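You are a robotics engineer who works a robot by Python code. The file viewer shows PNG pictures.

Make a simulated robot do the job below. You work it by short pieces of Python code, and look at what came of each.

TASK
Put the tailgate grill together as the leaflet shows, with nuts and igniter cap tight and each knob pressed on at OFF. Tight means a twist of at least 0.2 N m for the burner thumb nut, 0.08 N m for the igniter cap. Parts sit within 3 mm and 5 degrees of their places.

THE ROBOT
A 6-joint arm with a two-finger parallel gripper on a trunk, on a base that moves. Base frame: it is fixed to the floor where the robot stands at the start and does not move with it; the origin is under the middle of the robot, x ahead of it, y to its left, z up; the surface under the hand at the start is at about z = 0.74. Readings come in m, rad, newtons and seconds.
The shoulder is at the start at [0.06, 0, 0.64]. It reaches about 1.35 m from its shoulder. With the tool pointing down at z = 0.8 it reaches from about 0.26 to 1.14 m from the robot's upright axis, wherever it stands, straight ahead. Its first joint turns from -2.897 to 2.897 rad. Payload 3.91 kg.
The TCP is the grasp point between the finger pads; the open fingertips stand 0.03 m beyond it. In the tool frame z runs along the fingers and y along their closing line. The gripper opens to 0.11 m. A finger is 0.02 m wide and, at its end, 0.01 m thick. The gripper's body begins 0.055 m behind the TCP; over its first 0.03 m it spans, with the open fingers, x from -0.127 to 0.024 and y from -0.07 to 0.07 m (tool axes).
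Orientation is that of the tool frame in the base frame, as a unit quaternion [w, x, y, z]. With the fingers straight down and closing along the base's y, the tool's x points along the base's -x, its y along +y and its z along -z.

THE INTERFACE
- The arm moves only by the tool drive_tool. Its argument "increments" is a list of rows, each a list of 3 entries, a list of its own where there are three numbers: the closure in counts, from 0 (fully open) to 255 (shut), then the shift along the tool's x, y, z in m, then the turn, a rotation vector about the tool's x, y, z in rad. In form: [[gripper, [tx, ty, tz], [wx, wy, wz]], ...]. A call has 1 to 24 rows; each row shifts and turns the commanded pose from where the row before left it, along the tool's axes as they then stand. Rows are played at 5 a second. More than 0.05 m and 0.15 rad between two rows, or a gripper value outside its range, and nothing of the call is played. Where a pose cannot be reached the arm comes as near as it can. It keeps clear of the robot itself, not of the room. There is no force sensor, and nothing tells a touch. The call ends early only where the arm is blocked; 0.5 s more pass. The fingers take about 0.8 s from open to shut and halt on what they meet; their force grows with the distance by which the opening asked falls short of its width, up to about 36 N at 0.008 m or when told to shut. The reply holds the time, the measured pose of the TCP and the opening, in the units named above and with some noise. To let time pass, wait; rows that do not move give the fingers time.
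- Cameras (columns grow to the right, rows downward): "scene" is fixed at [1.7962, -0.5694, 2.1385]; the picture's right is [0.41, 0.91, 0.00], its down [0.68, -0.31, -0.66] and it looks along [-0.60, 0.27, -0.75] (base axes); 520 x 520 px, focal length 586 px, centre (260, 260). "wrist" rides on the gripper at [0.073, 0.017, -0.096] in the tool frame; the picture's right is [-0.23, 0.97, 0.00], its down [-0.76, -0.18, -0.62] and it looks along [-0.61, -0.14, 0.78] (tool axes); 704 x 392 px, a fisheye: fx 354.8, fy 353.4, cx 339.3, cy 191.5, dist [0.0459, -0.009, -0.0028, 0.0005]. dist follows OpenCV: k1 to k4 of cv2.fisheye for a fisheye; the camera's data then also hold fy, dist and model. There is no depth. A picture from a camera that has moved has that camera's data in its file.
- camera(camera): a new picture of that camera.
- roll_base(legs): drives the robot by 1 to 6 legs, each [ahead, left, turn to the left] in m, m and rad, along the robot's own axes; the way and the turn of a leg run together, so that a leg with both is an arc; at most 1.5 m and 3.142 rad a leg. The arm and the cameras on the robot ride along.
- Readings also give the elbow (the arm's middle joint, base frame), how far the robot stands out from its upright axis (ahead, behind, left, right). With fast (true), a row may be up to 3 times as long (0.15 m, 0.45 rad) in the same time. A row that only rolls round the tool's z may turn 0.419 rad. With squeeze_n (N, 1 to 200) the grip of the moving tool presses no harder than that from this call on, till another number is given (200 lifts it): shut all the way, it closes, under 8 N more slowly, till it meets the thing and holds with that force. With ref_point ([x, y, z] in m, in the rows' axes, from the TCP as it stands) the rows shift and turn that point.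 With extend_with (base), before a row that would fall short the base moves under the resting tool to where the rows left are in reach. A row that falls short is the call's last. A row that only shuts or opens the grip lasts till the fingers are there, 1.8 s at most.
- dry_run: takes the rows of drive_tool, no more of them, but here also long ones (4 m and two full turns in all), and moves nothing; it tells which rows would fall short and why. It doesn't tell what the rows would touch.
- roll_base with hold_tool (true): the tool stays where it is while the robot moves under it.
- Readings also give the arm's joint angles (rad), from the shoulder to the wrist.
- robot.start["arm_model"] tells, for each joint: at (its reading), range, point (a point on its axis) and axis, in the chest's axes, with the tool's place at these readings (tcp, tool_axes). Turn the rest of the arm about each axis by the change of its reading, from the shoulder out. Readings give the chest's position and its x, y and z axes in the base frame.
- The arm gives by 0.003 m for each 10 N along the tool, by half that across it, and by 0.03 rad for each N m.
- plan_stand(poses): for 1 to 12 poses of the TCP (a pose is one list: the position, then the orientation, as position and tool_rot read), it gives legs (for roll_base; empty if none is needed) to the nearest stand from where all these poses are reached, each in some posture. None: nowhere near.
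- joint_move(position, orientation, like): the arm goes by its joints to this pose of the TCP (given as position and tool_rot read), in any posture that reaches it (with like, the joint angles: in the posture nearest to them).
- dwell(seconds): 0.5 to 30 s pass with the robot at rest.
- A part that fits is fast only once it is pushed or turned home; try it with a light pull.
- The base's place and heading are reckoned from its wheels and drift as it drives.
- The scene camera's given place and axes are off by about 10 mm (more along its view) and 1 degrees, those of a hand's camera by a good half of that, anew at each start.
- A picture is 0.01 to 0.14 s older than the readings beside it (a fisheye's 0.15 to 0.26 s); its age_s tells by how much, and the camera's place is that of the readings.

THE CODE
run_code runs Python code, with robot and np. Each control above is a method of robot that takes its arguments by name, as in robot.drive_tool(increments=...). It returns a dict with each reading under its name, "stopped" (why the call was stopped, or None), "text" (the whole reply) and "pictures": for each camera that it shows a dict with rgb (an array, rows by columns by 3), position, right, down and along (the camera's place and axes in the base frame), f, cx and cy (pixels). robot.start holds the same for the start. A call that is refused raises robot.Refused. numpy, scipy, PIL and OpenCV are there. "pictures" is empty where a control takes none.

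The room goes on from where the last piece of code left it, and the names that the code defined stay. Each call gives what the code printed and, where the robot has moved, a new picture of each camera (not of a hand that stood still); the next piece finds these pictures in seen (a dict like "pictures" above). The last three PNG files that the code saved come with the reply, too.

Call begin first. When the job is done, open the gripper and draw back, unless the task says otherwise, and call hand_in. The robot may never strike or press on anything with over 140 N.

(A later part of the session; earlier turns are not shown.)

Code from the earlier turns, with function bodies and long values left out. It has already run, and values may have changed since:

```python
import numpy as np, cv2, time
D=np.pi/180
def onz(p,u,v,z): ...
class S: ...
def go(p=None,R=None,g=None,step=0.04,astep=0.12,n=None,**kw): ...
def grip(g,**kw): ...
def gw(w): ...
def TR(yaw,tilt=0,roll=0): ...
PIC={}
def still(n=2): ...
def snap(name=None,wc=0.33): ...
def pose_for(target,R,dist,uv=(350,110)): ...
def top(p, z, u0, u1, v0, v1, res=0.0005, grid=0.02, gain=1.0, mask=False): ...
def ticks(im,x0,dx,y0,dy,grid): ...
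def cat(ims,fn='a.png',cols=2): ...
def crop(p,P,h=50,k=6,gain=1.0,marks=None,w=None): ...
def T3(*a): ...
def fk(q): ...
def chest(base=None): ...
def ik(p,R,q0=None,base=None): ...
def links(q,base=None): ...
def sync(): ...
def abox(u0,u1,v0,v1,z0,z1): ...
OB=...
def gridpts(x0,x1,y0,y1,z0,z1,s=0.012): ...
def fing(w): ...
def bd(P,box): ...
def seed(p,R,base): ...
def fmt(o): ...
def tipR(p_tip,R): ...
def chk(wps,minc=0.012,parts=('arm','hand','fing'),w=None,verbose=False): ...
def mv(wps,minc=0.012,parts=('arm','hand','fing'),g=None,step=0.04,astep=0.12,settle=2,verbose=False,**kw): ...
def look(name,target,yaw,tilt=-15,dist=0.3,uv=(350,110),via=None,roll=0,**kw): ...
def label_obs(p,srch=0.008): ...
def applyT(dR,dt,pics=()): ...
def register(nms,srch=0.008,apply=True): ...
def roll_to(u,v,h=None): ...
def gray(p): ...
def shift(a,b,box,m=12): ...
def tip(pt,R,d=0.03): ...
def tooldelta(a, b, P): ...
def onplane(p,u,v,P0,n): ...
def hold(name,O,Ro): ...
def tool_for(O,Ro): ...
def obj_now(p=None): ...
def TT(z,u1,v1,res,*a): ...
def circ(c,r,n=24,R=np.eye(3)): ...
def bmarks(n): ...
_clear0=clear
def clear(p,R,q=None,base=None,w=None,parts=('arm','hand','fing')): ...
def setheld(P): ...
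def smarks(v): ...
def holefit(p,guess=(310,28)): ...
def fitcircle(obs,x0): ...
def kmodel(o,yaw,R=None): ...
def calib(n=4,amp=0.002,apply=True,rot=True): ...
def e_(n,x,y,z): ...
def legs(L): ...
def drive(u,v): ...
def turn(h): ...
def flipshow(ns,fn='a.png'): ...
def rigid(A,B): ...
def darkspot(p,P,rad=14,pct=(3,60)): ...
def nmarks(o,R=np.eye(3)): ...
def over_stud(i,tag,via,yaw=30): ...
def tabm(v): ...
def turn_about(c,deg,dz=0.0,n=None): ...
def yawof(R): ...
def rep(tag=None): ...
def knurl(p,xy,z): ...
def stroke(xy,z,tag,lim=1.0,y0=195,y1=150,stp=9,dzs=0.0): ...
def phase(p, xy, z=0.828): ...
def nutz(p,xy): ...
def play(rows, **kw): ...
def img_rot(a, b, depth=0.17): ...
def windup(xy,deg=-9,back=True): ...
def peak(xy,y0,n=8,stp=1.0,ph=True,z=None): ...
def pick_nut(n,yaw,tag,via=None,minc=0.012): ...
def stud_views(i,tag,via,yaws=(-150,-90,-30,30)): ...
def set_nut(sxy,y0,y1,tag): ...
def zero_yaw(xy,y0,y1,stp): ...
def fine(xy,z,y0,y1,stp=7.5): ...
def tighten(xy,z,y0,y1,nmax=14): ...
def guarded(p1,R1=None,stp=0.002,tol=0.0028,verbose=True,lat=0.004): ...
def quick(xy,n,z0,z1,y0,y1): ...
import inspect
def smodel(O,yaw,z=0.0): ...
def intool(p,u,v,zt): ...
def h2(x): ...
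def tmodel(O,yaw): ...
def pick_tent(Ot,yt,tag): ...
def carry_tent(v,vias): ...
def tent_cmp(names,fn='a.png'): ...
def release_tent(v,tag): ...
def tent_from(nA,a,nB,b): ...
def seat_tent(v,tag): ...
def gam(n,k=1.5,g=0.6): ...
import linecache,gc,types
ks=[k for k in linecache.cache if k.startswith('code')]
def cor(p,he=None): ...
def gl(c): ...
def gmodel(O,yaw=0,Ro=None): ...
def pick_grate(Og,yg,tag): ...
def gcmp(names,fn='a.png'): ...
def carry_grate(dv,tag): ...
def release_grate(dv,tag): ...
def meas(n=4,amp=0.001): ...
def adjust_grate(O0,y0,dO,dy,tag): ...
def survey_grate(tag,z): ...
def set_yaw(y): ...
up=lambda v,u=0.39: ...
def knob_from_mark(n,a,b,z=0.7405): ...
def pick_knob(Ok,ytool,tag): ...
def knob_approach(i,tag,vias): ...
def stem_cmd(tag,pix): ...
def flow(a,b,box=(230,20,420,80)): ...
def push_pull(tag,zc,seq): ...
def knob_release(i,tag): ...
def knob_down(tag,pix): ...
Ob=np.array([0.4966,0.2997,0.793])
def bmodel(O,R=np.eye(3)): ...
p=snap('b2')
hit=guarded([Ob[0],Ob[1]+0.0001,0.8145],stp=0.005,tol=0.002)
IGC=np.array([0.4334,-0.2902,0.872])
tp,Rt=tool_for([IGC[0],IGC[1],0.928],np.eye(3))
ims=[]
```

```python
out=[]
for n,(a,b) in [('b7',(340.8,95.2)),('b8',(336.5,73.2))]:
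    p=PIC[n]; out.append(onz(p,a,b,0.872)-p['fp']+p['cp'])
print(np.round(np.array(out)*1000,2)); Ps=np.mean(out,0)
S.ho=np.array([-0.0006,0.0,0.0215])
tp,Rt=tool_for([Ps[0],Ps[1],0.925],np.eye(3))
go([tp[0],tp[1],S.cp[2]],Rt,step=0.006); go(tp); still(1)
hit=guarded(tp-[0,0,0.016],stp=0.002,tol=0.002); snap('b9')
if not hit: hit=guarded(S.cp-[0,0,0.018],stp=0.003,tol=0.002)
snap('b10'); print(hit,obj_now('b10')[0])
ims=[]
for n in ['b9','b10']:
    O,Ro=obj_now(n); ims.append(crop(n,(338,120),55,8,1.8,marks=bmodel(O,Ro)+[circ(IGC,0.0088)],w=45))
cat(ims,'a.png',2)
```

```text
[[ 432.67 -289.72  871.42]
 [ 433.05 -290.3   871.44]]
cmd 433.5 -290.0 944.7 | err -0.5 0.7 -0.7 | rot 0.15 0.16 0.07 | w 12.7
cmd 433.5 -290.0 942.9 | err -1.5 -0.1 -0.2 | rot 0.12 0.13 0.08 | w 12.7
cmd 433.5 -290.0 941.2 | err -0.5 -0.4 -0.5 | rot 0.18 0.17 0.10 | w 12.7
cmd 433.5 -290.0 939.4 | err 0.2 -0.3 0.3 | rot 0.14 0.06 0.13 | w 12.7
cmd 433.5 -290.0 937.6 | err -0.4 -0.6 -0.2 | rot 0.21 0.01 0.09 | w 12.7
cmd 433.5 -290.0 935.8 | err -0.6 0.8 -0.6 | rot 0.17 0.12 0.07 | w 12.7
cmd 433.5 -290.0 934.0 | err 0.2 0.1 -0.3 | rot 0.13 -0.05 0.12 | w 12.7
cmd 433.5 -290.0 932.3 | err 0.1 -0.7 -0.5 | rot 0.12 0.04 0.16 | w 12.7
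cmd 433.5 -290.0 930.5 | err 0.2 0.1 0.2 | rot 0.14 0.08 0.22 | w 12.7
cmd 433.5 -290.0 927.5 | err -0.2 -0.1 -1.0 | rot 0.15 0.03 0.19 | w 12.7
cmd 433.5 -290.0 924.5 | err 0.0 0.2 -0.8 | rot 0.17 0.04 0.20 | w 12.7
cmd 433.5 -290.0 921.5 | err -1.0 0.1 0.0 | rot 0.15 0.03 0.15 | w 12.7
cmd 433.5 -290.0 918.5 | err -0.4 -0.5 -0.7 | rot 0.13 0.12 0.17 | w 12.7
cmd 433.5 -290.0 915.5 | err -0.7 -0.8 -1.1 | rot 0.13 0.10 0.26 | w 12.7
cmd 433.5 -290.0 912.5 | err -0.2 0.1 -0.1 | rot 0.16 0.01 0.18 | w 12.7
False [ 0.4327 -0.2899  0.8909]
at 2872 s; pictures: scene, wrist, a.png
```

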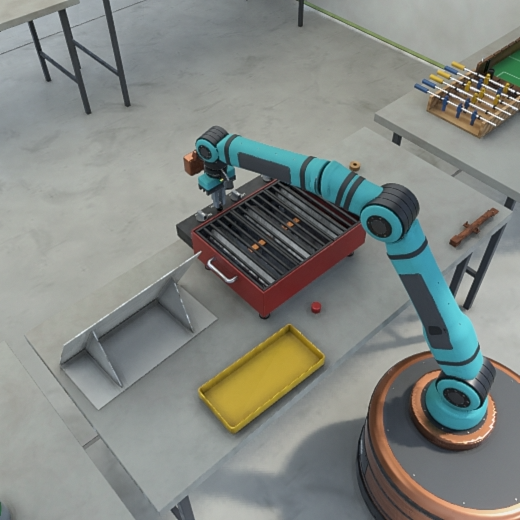

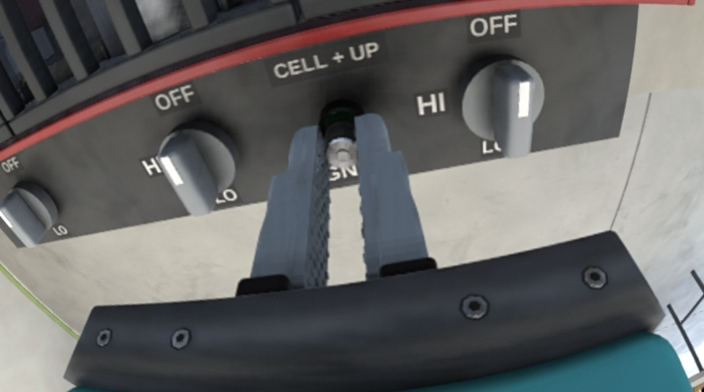

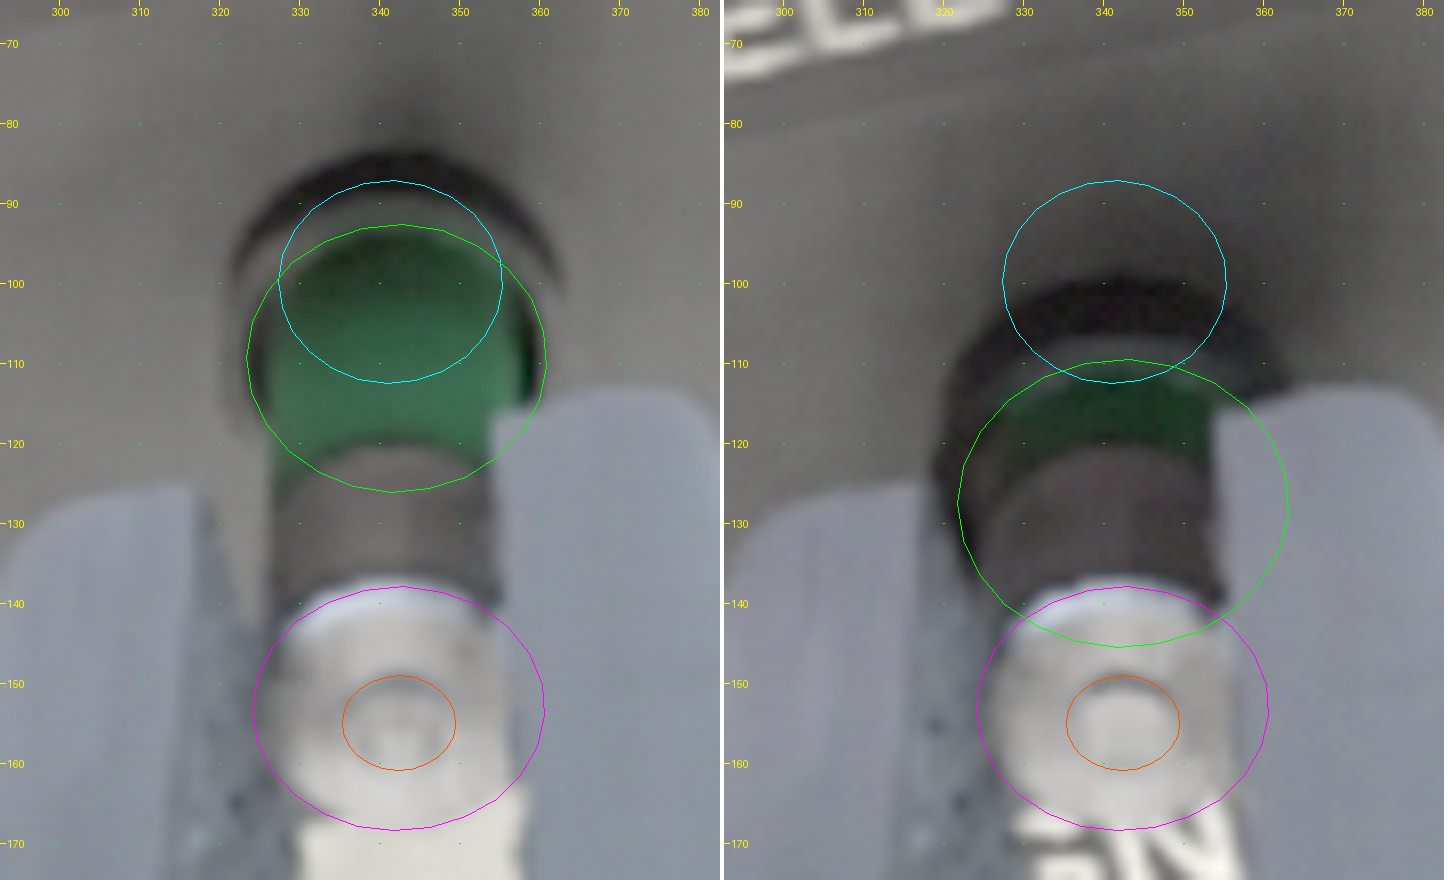

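```python
hit=guarded([S.cp[0],S.cp[1],0.9005],stp=0.0012,tol=0.0015); snap('b11'); print(hit,obj_now('b11')[0])
print(flow('b10','b11',(328,138,354,166)))
cat([crop(n,(338,130),45,8,1.8,w=45) for n in ['b10','b11']],'a.png',2)
```

```text
cmd 433.5 -290.0 911.4 | err 0.6 0.3 -0.0 | rot 0.14 0.05 0.13 | w 12.7
cmd 433.5 -290.0 910.3 | err -0.6 0.5 -0.8 | rot 0.14 0.07 0.11 | w 12.7
cmd 433.5 -290.0 909.2 | err 0.2 -0.5 -0.3 | rot 0.16 0.02 0.16 | w 12.7
cmd 433.5 -290.0 908.1 | err -0.9 -0.2 0.4 | rot 0.15 0.04 0.19 | w 12.7
cmd 433.5 -290.0 907.0 | err -0.1 -0.1 0.0 | rot 0.26 0.01 0.27 | w 12.7
cmd 433.5 -290.0 905.9 | err -0.6 -0.2 1.1 | rot 0.26 0.01 0.21 | w 12.7
cmd 433.5 -290.0 904.9 | err 0.3 -0.6 -0.2 | rot 0.20 0.03 0.24 | w 12.7
cmd 433.5 -290.0 903.8 | err -0.2 -0.5 -0.1 | rot 0.22 0.04 0.21 | w 12.7
cmd 433.5 -290.0 902.7 | err -0.0 0.1 -0.1 | rot 0.26 0.03 0.21 | w 12.7
cmd 433.5 -290.0 901.6 | err 0.1 -0.4 1.0 | rot 0.10 0.06 0.24 | w 12.7
cmd 433.5 -290.0 900.5 | err 0.2 -0.4 2.1 | rot 0.09 0.07 0.24 | w 12.7
True [ 0.433  -0.2902  0.8804]
[-0.19  0.08]
at 2880 s; pictures: scene, wrist, a.png
```

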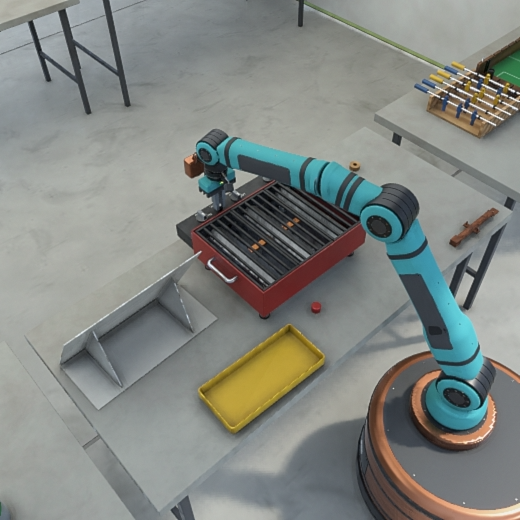

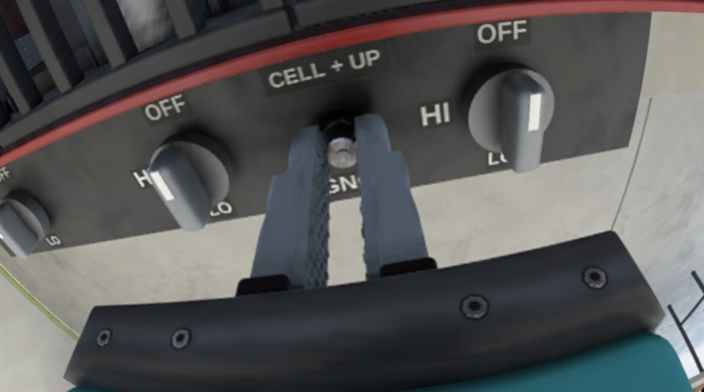

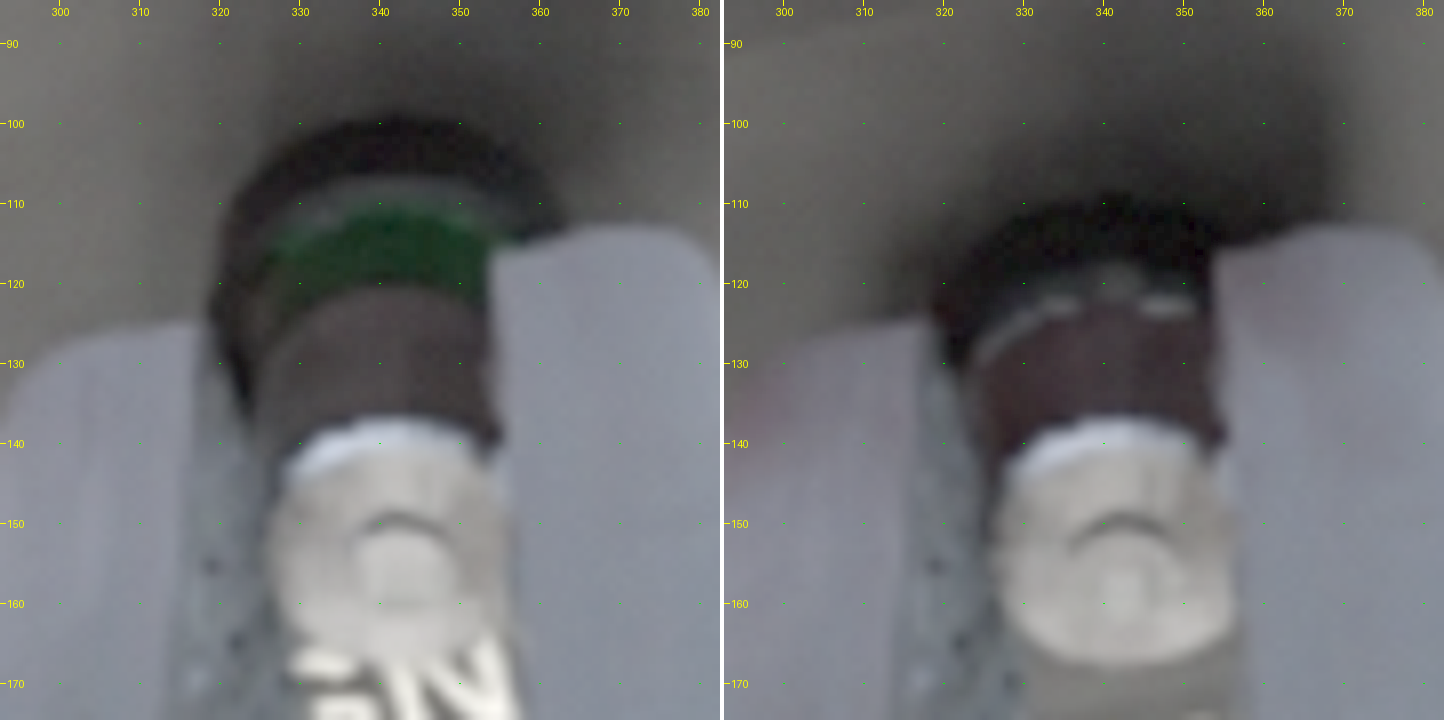

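```python
go([S.cp[0],S.cp[1],0.9025]); still(1); snap('b12'); grip(gw(0.028)); still(3); snap('b13'); S.held=None
go(S.cp+[0,0,0.025],step=0.008); still(1); snap('b14')
cat([crop(n,(338,130),45,7,1.6,w=45) for n in ['b12','b13']]+[crop('b14',IGC+[0,0,0.004],45,7,1.6,w=45)],'a.png',3)
```

```text
at 2884 s; pictures: scene, wrist, a.png
```

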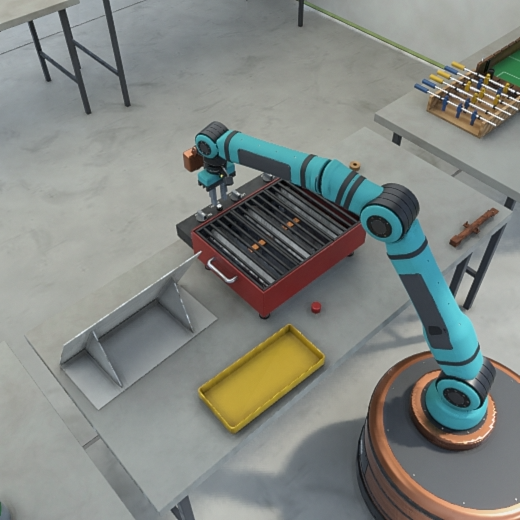

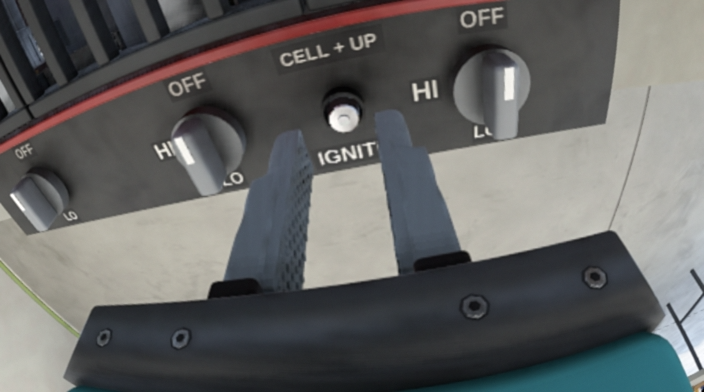

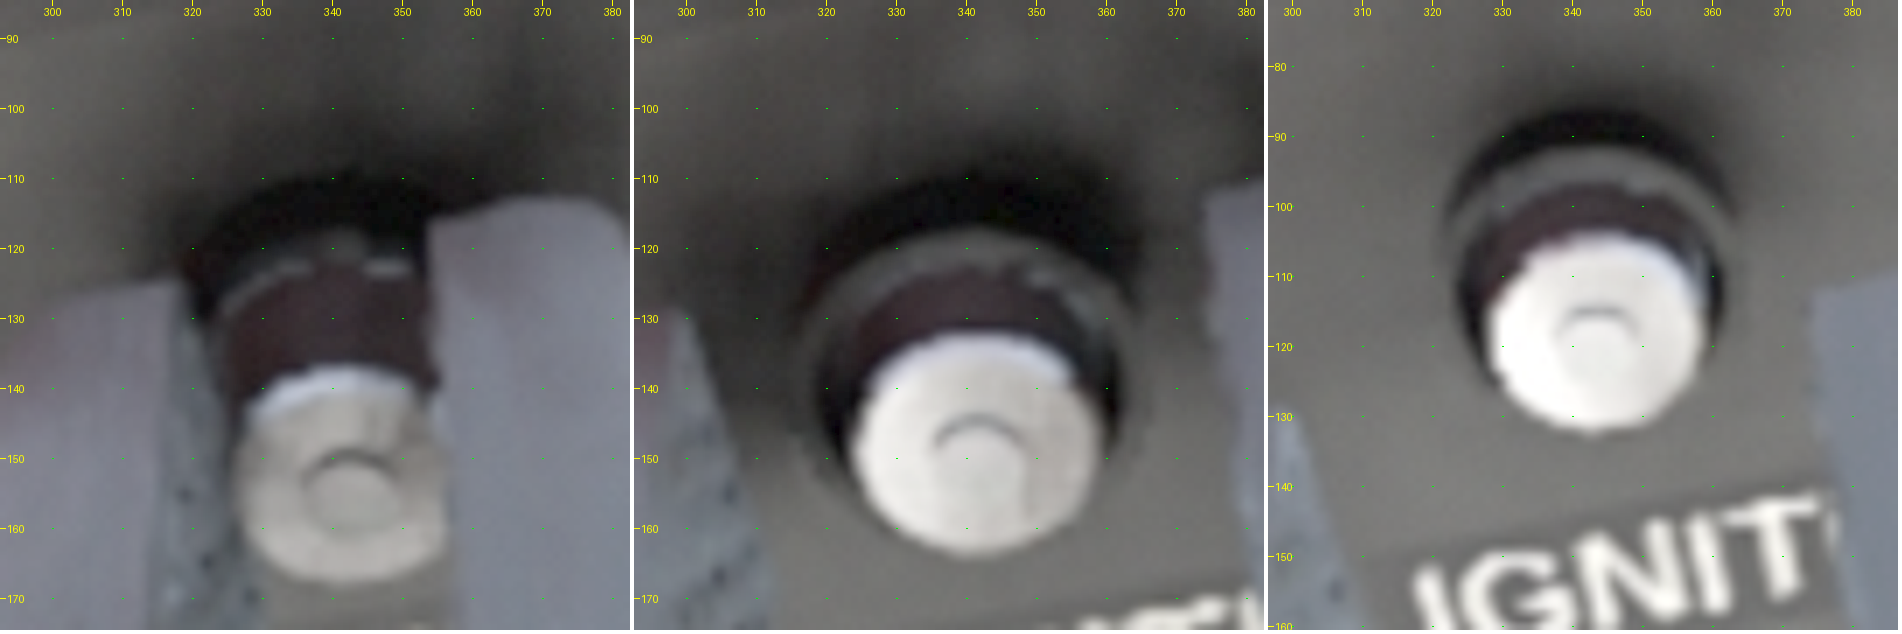

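```python
T3('b13',341.5,148.2,'b14',343.2,118.2)
grip(255,squeeze_n=18); still(3); print(S.w)
go([S.cp[0],S.cp[1],0.914],step=0.006); still(1)
hit=guarded([S.cp[0],S.cp[1],0.903],stp=0.001,tol=0.002); print(hit,S.mp)
go([S.cp[0],S.cp[1],0.9275],step=0.006); grip(gw(0.028)); still(3); snap('b15')
cat([crop(n,IGC+[0,0,0.004],35,9,1.6) for n in ['b14','b15']],'a.png',2)
```

```text
[ 433.2 -289.9  877.6] [1.1, 1.0]
0.0001
cmd 433.5 -290.0 913.1 | err -0.1 -0.5 -0.1 | rot 0.03 0.06 0.13 | w 0.1
cmd 433.5 -290.0 912.2 | err -0.6 0.2 -0.3 | rot -0.00 0.09 0.16 | w 0.1
cmd 433.5 -290.0 911.2 | err 0.4 -0.1 0.4 | rot 0.06 0.09 0.15 | w 0.1
cmd 433.5 -290.0 910.3 | err -0.7 0.4 0.3 | rot 0.02 0.06 0.15 | w 0.1
cmd 433.5 -290.0 909.4 | err -0.5 0.1 0.3 | rot 0.06 0.06 0.17 | w 0.1
cmd 433.5 -290.0 908.5 | err -0.8 0.1 1.1 | rot 0.06 0.06 0.17 | w 0.1
cmd 433.5 -290.0 907.6 | err -0.9 0.0 1.9 | rot 0.06 0.06 0.17 | w 0.1
cmd 433.5 -290.0 906.7 | err -0.9 0.0 2.8 | rot 0.06 0.07 0.17 | w 0.1
True [ 0.4325 -0.29    0.9095]
at 2895 s; pictures: scene, wrist, a.png
```

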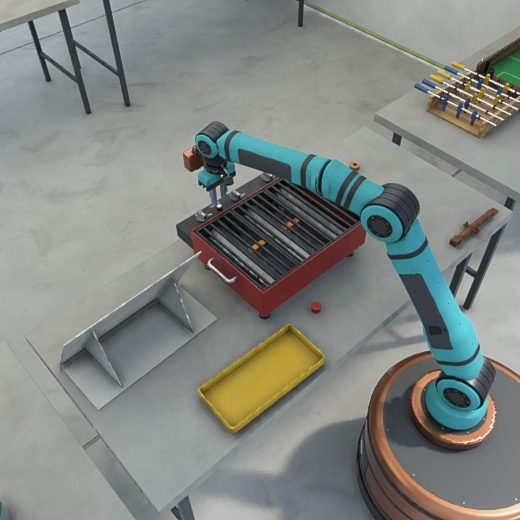

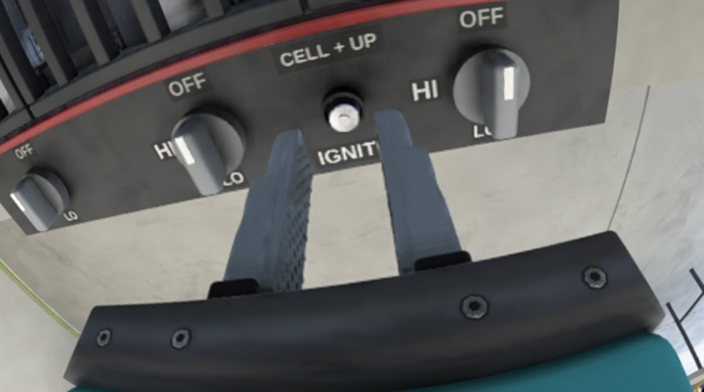

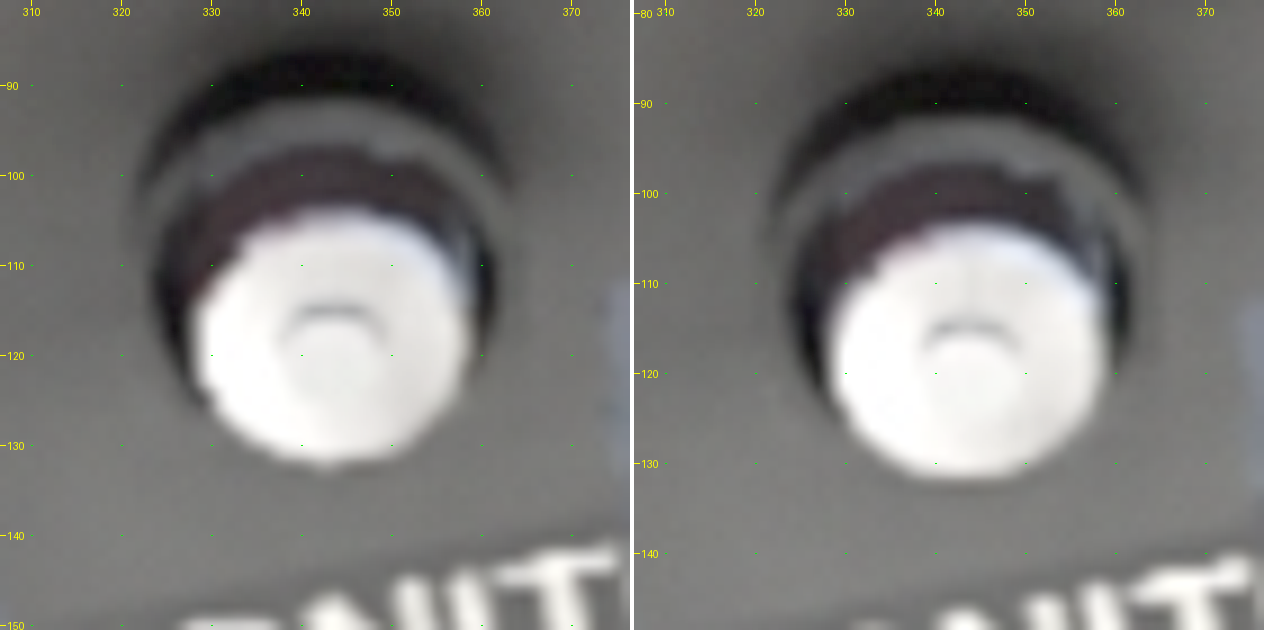

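```python
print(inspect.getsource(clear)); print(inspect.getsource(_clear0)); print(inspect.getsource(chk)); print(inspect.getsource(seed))
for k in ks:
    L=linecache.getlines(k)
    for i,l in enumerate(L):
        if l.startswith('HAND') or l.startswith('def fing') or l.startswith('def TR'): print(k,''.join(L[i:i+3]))
OB['ign']=abox(0.423,0.4445,-0.301,-0.2795,0.865,0.8795)
cat([crop(n,[0.861,-0.278,0.752],40,7,1.3) for n in ['kbl','kb0','V1']],'a.png',3)
```

```text
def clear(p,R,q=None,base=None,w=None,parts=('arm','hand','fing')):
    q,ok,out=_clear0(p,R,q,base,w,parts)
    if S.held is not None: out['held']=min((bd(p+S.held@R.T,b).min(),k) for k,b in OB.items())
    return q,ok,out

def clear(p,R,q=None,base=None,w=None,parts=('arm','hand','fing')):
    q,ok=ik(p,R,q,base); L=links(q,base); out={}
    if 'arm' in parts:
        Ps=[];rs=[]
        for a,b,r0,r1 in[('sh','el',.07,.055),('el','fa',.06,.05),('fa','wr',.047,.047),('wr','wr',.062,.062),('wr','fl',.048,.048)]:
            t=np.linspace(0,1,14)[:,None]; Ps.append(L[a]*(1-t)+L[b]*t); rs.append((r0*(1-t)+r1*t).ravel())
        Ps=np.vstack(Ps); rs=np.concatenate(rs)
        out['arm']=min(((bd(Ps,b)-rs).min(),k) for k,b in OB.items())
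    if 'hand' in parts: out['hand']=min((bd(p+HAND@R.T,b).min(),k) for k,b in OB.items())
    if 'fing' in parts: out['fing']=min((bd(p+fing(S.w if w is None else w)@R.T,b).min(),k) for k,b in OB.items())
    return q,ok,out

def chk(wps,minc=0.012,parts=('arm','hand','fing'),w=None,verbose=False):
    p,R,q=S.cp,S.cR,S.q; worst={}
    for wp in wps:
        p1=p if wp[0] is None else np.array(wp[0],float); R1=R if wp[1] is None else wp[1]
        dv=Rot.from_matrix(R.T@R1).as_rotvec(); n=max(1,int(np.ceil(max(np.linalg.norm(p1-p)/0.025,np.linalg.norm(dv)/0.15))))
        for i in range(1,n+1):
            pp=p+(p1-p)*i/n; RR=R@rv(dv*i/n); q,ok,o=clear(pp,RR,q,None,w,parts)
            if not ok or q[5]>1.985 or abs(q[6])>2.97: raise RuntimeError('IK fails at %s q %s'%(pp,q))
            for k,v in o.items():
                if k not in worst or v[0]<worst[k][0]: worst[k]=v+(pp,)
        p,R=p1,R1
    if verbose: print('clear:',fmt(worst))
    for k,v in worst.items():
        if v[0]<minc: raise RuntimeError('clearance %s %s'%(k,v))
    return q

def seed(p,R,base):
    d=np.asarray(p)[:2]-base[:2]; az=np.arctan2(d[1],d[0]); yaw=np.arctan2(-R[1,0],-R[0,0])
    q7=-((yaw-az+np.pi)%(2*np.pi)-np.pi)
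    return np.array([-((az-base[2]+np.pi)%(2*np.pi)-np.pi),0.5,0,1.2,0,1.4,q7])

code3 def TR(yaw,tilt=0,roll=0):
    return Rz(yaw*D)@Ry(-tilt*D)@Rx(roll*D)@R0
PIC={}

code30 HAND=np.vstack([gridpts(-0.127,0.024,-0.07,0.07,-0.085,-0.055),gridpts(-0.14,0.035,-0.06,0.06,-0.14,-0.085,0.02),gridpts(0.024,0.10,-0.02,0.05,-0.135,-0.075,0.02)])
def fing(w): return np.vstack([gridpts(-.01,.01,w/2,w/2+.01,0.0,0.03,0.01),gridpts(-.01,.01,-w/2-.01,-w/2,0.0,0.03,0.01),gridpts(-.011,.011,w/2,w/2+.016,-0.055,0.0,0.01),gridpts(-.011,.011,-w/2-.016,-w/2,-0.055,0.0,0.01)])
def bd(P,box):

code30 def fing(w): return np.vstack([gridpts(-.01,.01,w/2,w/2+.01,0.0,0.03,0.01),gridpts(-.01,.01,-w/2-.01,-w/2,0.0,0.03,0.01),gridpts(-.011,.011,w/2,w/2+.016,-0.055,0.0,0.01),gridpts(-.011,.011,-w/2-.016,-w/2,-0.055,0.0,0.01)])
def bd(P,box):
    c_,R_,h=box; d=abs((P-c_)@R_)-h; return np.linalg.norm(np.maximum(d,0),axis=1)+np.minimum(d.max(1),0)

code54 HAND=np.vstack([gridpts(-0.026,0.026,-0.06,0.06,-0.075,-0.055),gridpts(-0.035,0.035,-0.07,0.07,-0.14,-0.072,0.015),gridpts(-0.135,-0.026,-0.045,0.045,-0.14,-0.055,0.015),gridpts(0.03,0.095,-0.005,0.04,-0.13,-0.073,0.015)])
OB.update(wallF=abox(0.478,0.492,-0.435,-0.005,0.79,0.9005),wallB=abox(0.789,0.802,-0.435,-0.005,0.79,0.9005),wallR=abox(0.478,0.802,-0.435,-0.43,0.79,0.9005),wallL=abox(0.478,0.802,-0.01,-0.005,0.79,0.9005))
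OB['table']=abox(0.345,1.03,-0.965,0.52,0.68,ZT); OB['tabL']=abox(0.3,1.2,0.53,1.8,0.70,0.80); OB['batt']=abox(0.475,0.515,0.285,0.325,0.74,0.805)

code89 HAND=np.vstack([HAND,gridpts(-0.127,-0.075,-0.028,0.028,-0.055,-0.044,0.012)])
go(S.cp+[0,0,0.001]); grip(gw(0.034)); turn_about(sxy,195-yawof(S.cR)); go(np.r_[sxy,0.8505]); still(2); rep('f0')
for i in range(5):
at 2895 s; pictures: a.png
```

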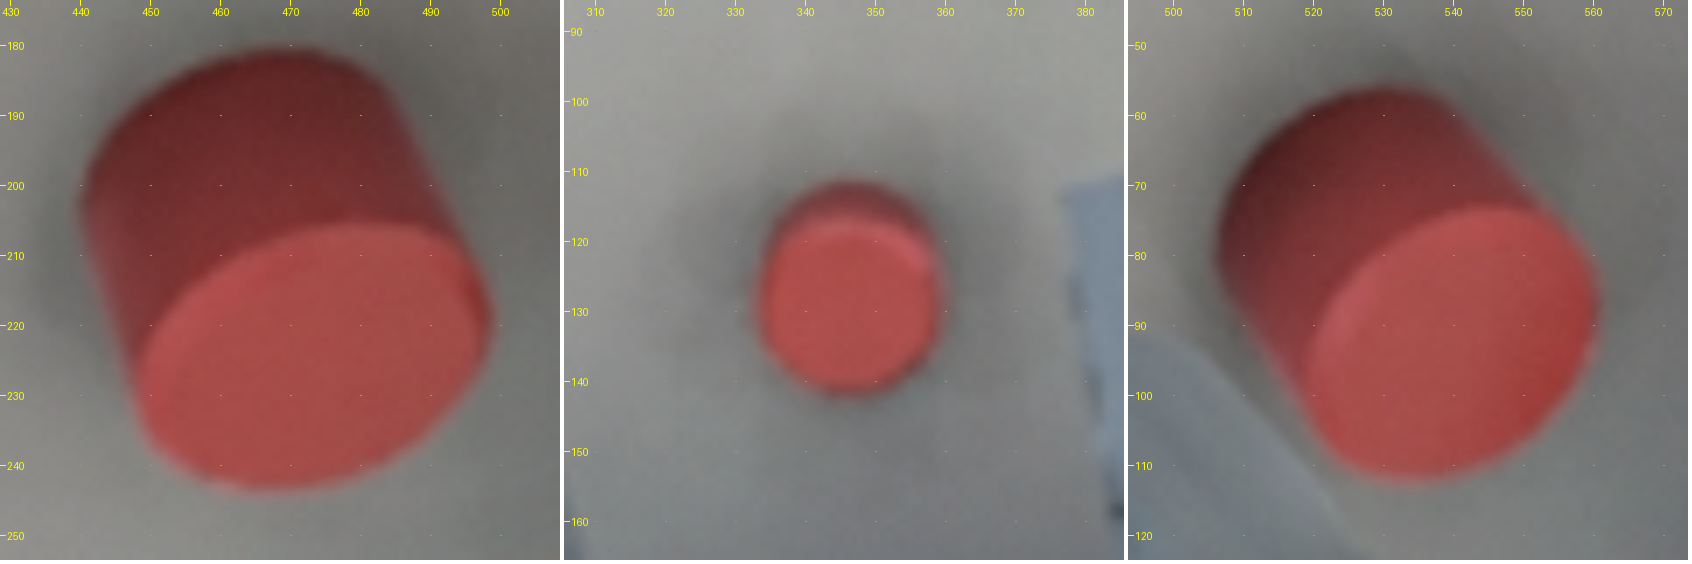

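```python
CT_=T3('kbl',473.3,224.3,'kb0',346.3,129.7,'V1',540,92.5)
a=onz(PIC['kb0'],333,129.7,CT_[2]); b=onz(PIC['kb0'],359.7,129.7,CT_[2]); print(np.linalg.norm(a-b))
def cmodel(O,R=np.eye(3),h=0.022,r=0.0145): return [circ(O,r,R=R),circ(O+R@[0,0,h],r,R=R)]
Oc=np.r_[CT_[:2],0.7405]
cat([crop(n,[0.861,-0.278,0.752],40,7,1.3,marks=cmodel(Oc,h=CT_[2]-0.7405)) for n in ['kbl','kb0','V1']],'a.png',3)
OB.pop('cap',None); resu=[]
for yaw in range(30,345,15):
    for tilt in range(-45,65,10):
        R=TR(yaw,tilt); tp=tip(Oc+[0,0,0.0135],R,0.022)
        try: q,ok,o=clear(tp,R,seed(tp,R,S.base),None,0.042)
        except Exception as e: continue
        if ok and q[5]<1.97 and abs(q[6])<2.95: resu.append((round(min(o['arm'][0],o['hand'][0])*1000),yaw,tilt,fmt(o)))
for x in sorted(resu,reverse=True)[:16]: print(x)
```

```text
[ 860.9 -278.   760.2] [0.2, 0.4, 0.7]
0.028851522569988897
(14, 180, 45, 'arm 77(table) hand 14(wallB) fing 1(table)')
(7, 195, 45, 'arm 77(table) hand 7(wallB) fing 1(table)')
(7, 165, 45, 'arm 65(scrap) hand 7(wallB) fing 1(table)')
(3, 225, 45, 'arm 77(table) hand 3(wallB) fing 1(table)')
(2, 240, 45, 'arm 64(wallB) hand 2(wallB) fing 1(table)')
(1, 315, -15, 'arm 38(wallB) hand 1(wallB) fing 4(table)')
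(0, 255, 45, 'arm 37(wallB) hand 0(wallB) fing 1(table)')
(-1, 330, -15, 'arm 44(wallB) hand -1(wallB) fing 4(table)')
(-1, 60, -25, 'arm 42(wallB) hand -1(wallB) fing 3(table)')
(-1, 45, -25, 'arm 56(wallB) hand -1(wallB) fing 3(table)')
(-2, 300, -15, 'arm 29(wallB) hand -2(upB) fing 4(table)')
(-2, 255, 35, 'arm 32(wallB) hand -2(wallB) fing 2(table)')
(-2, 105, 35, 'arm 32(wallB) hand -2(wallB) fing 2(table)')
(-3, 255, 25, 'arm 26(wallB) hand -3(Gall) fing 3(table)')
(-3, 105, 25, 'arm 26(wallB) hand -3(Gall) fing 3(table)')
(-3, 75, -25, 'arm 26(wallB) hand -3(upB) fing 3(table)')
at 2895 s; pictures: a.png
```

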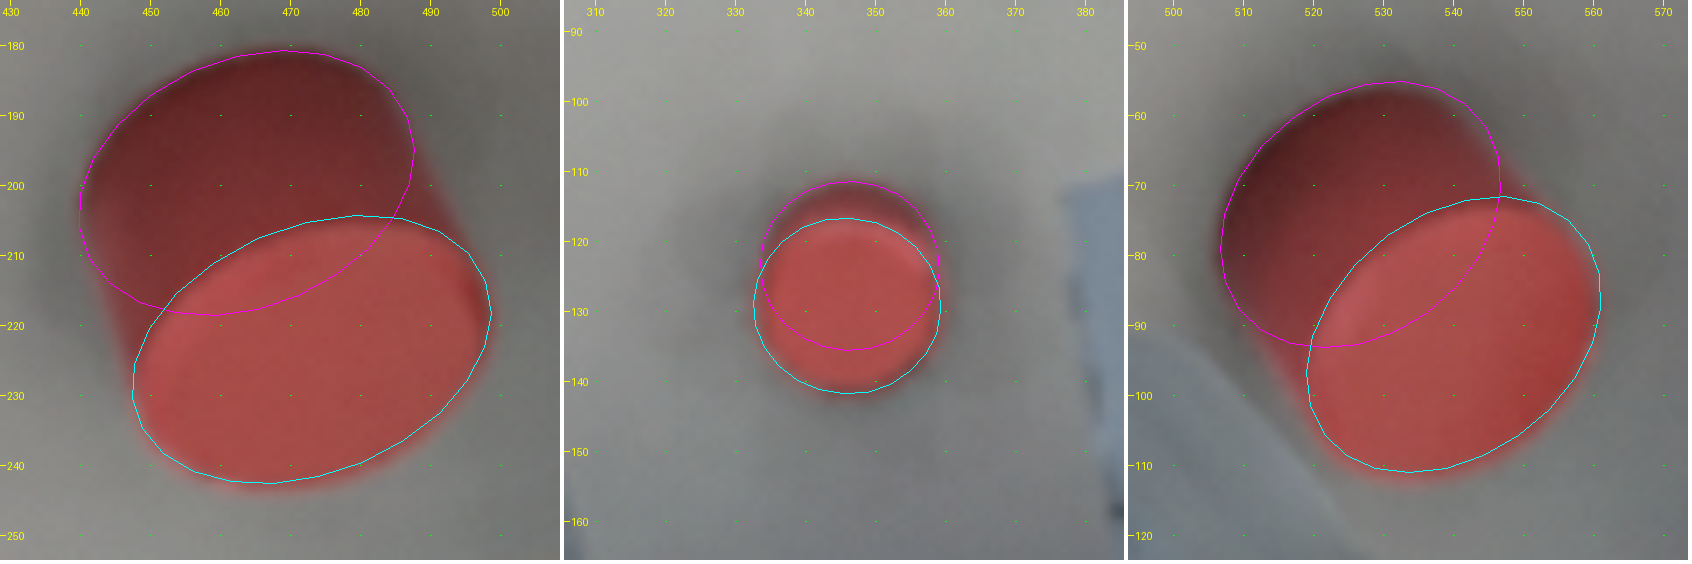

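```python
Rg=TR(90); tpc=np.array([Oc[0]-0.0145-0.005+0.0547,Oc[1],0.7725]); print(tpc)
mv([([0.44,-0.29,1.0],TR(180)),([0.75,-0.28,1.0],TR(130)),([tpc[0],tpc[1],1.0],Rg)],verbose=True)
grip(0); still(2)
chk([(tpc,Rg)],0.0,('arm','hand','fing'),None,True)
mv([([tpc[0],tpc[1],0.81],Rg)],verbose=True); calib(4); p=snap('c0')
cat([crop(p,Oc+[0,0,0.01],50,7,1.3,marks=cmodel(Oc,h=0.02))],'a.png',1)
```

```text
[ 0.8961 -0.278   0.7725]
clear: arm 97(table) hand 107(wallF) fing 39(wallF)
clear: arm 44(wallB) hand 22(wallB) fing 3(table)
clear: arm 54(wallB) hand 22(wallB) fing 21(wallB)
calib mm [-0.57  0.78 -0.78] deg [ 0.01 -0.07  0.01]
at 2908 s; pictures: scene, wrist, a.png
```

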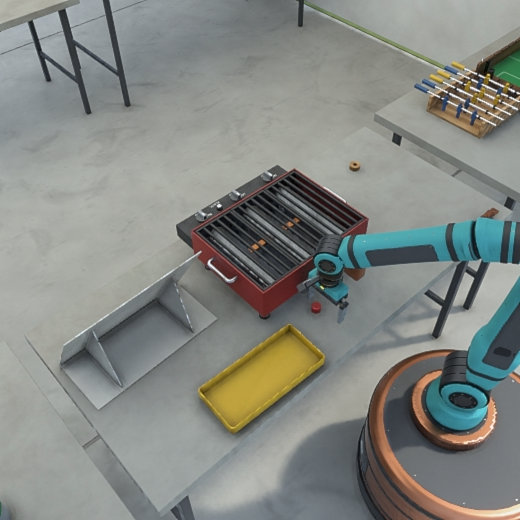

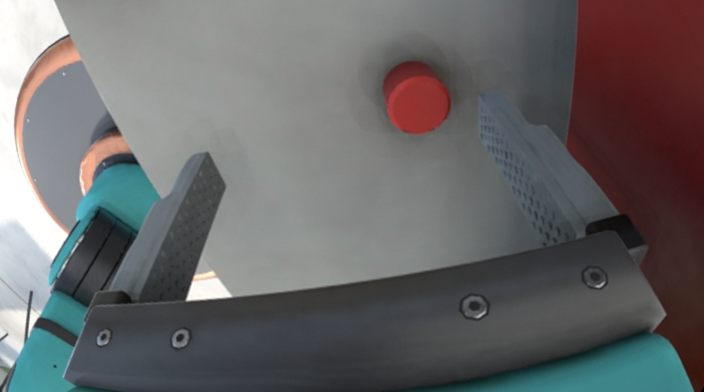

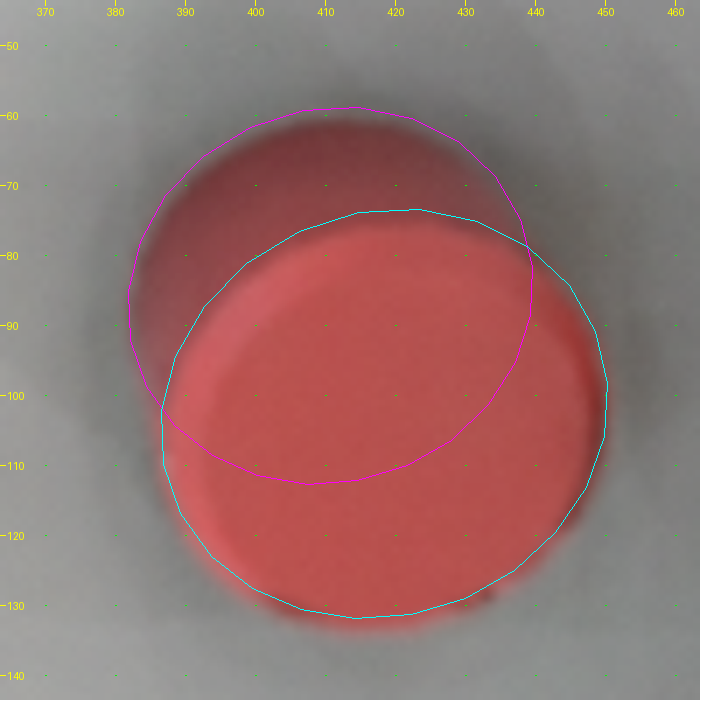

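```python
go([tpc[0],tpc[1]+0.0009,0.783],step=0.008); still(1)
hit=guarded([tpc[0],tpc[1]+0.0009,0.7722],stp=0.004,tol=0.002); assert not hit
snap('c1'); go(S.cp+[0.012,0,0],step=0.002); still(1); snap('c2')
go(S.cp+[0.034,0,0],step=0.003); still(2); snap('c3')
Oc2=Oc+[0.041,0.0009,0]
go(S.cp+[-0.006,0,0],step=0.003); still(1)
go([Oc2[0],Oc2[1],0.7722],step=0.01); still(2); snap('c4')
cat([crop(n,(440,125),50,5,1.3) for n in ['c1','c2','c3']]+[crop('c4',Oc2+[0,0,0.01],50,5,1.3,marks=cmodel(Oc2,h=0.02))],'a.png',4)
```

```text
cmd 896.1 -277.2 779.4 | err -1.3 -1.7 0.1 | rot 0.00 -0.01 0.07 | w 109.5
cmd 896.1 -277.2 775.8 | err 0.0 -0.8 0.8 | rot -0.01 -0.05 0.10 | w 109.5
cmd 896.1 -277.2 772.2 | err -0.7 -0.7 0.0 | rot -0.00 0.03 0.01 | w 109.5
at 2920 s; pictures: scene, wrist
```

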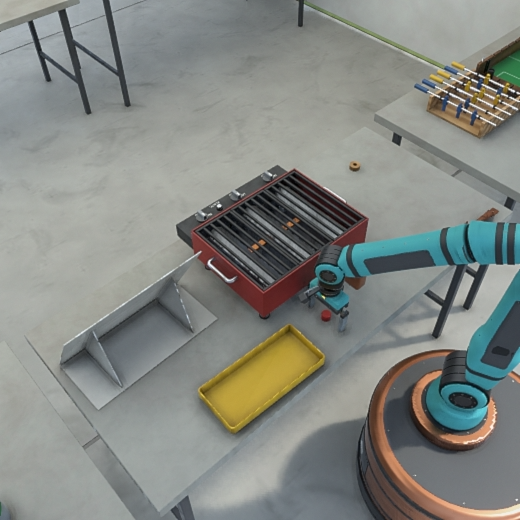

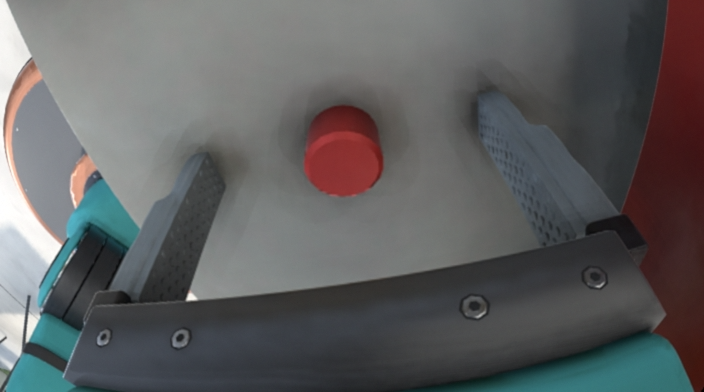

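```python
cat([crop('c4',Oc2+[0,0,0.01],55,8,1.3,marks=cmodel(Oc2,h=0.02))],'a.png',1)
```

```text
at 2920 s; pictures: a.png
```

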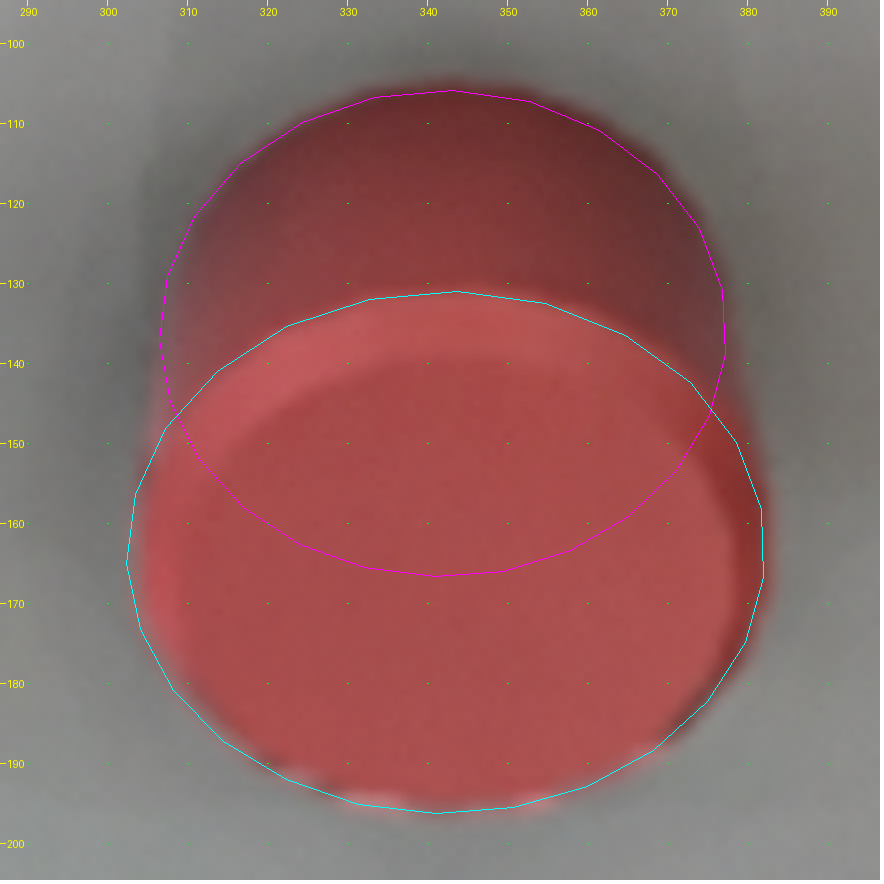

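```python
go([Oc2[0]-0.0004,Oc2[1]-0.0002,0.7745],g=gw(0.04)); still(3); snap('c5')
grip(255,squeeze_n=30); still(4); print(S.w); snap('c6')
go(S.cp+[0,0,0.025],step=0.008); still(2); snap('c7'); print(S.w)
S.ho=np.array([0,0,0.034]); S.hR=S.cR.T.copy()
setheld(np.concatenate([circ([0,0,z],0.0145) for z in (0,0.02)]))
ims=[]
for n in ['c5','c7']:
    O,Ro=obj_now(n); ims.append(crop(n,(342,146),55,8,1.3,marks=cmodel(O,Ro,h=0.02)+[circ(O+Ro@[0,0,0.0205],0.0125,R=Ro)]))
cat(ims,'a.png',2)
```

```text
0.028
0.028
at 2928 s; pictures: scene, wrist, a.png
```

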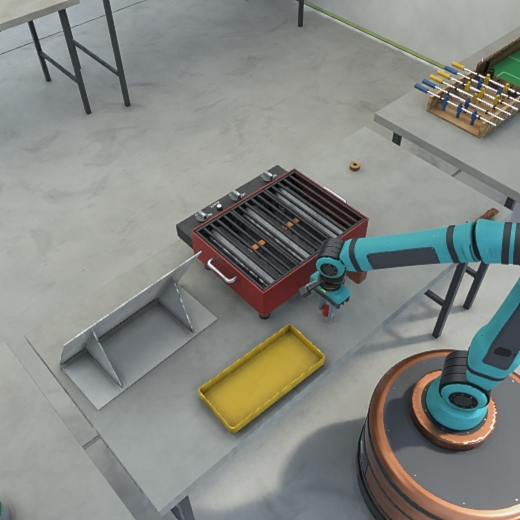

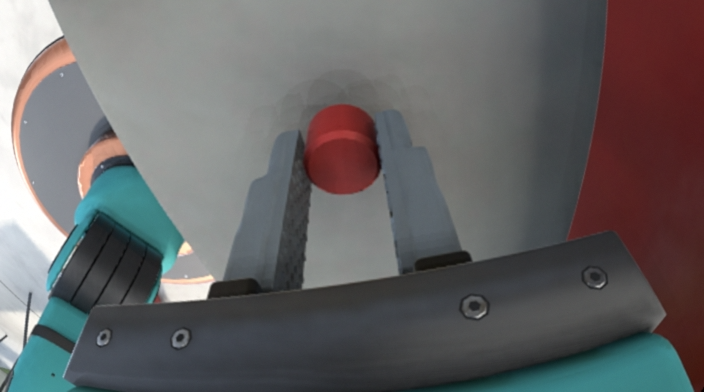

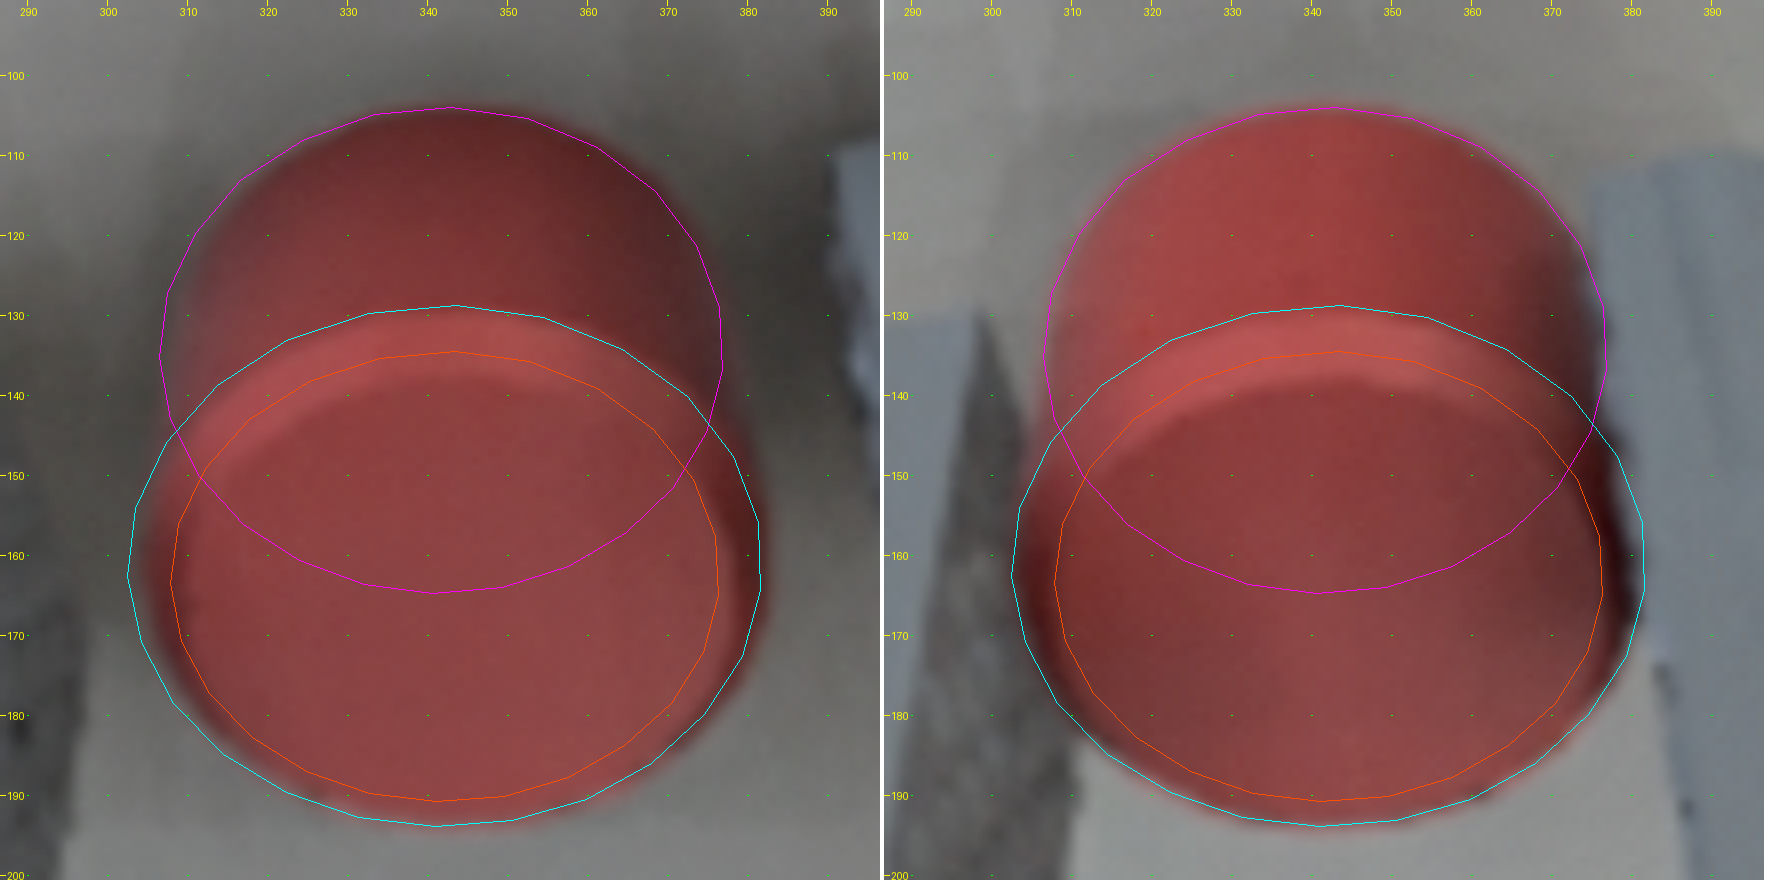

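```python
Y0=345
Rs=TR(Y0); ahead=np.array([np.cos(Y0*D),np.sin(Y0*D),0])
tp0=np.array([IGC[0],IGC[1],0.888+0.034])
mv([([S.cp[0],S.cp[1],1.0],S.cR),([0.7,-0.28,1.0],TR(180)),([0.5,-0.29,1.0],TR(270)),([tp0[0],tp0[1],0.99],Rs),(tp0+[0,0,0.012],Rs)],verbose=True,minc=0.005)
calib(4)
mv([(tp0+ahead*0.02+[0,0,0.018],Rs)],minc=0.003,verbose=True); still(1); snap('c8')
go(S.cp+[0,0,0.003]); still(2); snap('c9')
cat([crop(n,IGC+[0,0,0.003],35,10,1.6,marks=[circ(IGC,0.0103),circ(IGC+[0,0,0.006],0.007)]) for n in ['c8','c9']],'a.png',2)
```

```text
clear: arm 65(wallB) hand 27(wallB) fing 25(ign) held 20(ign)
calib mm [ 1.05 -1.02  0.9 ] deg [-0.09 -0.24 -0.  ]
clear: arm 104(table) hand 85(Gall) fing 13(wallF) held 12(wallF)
at 2946 s; pictures: scene, wrist, a.png
```

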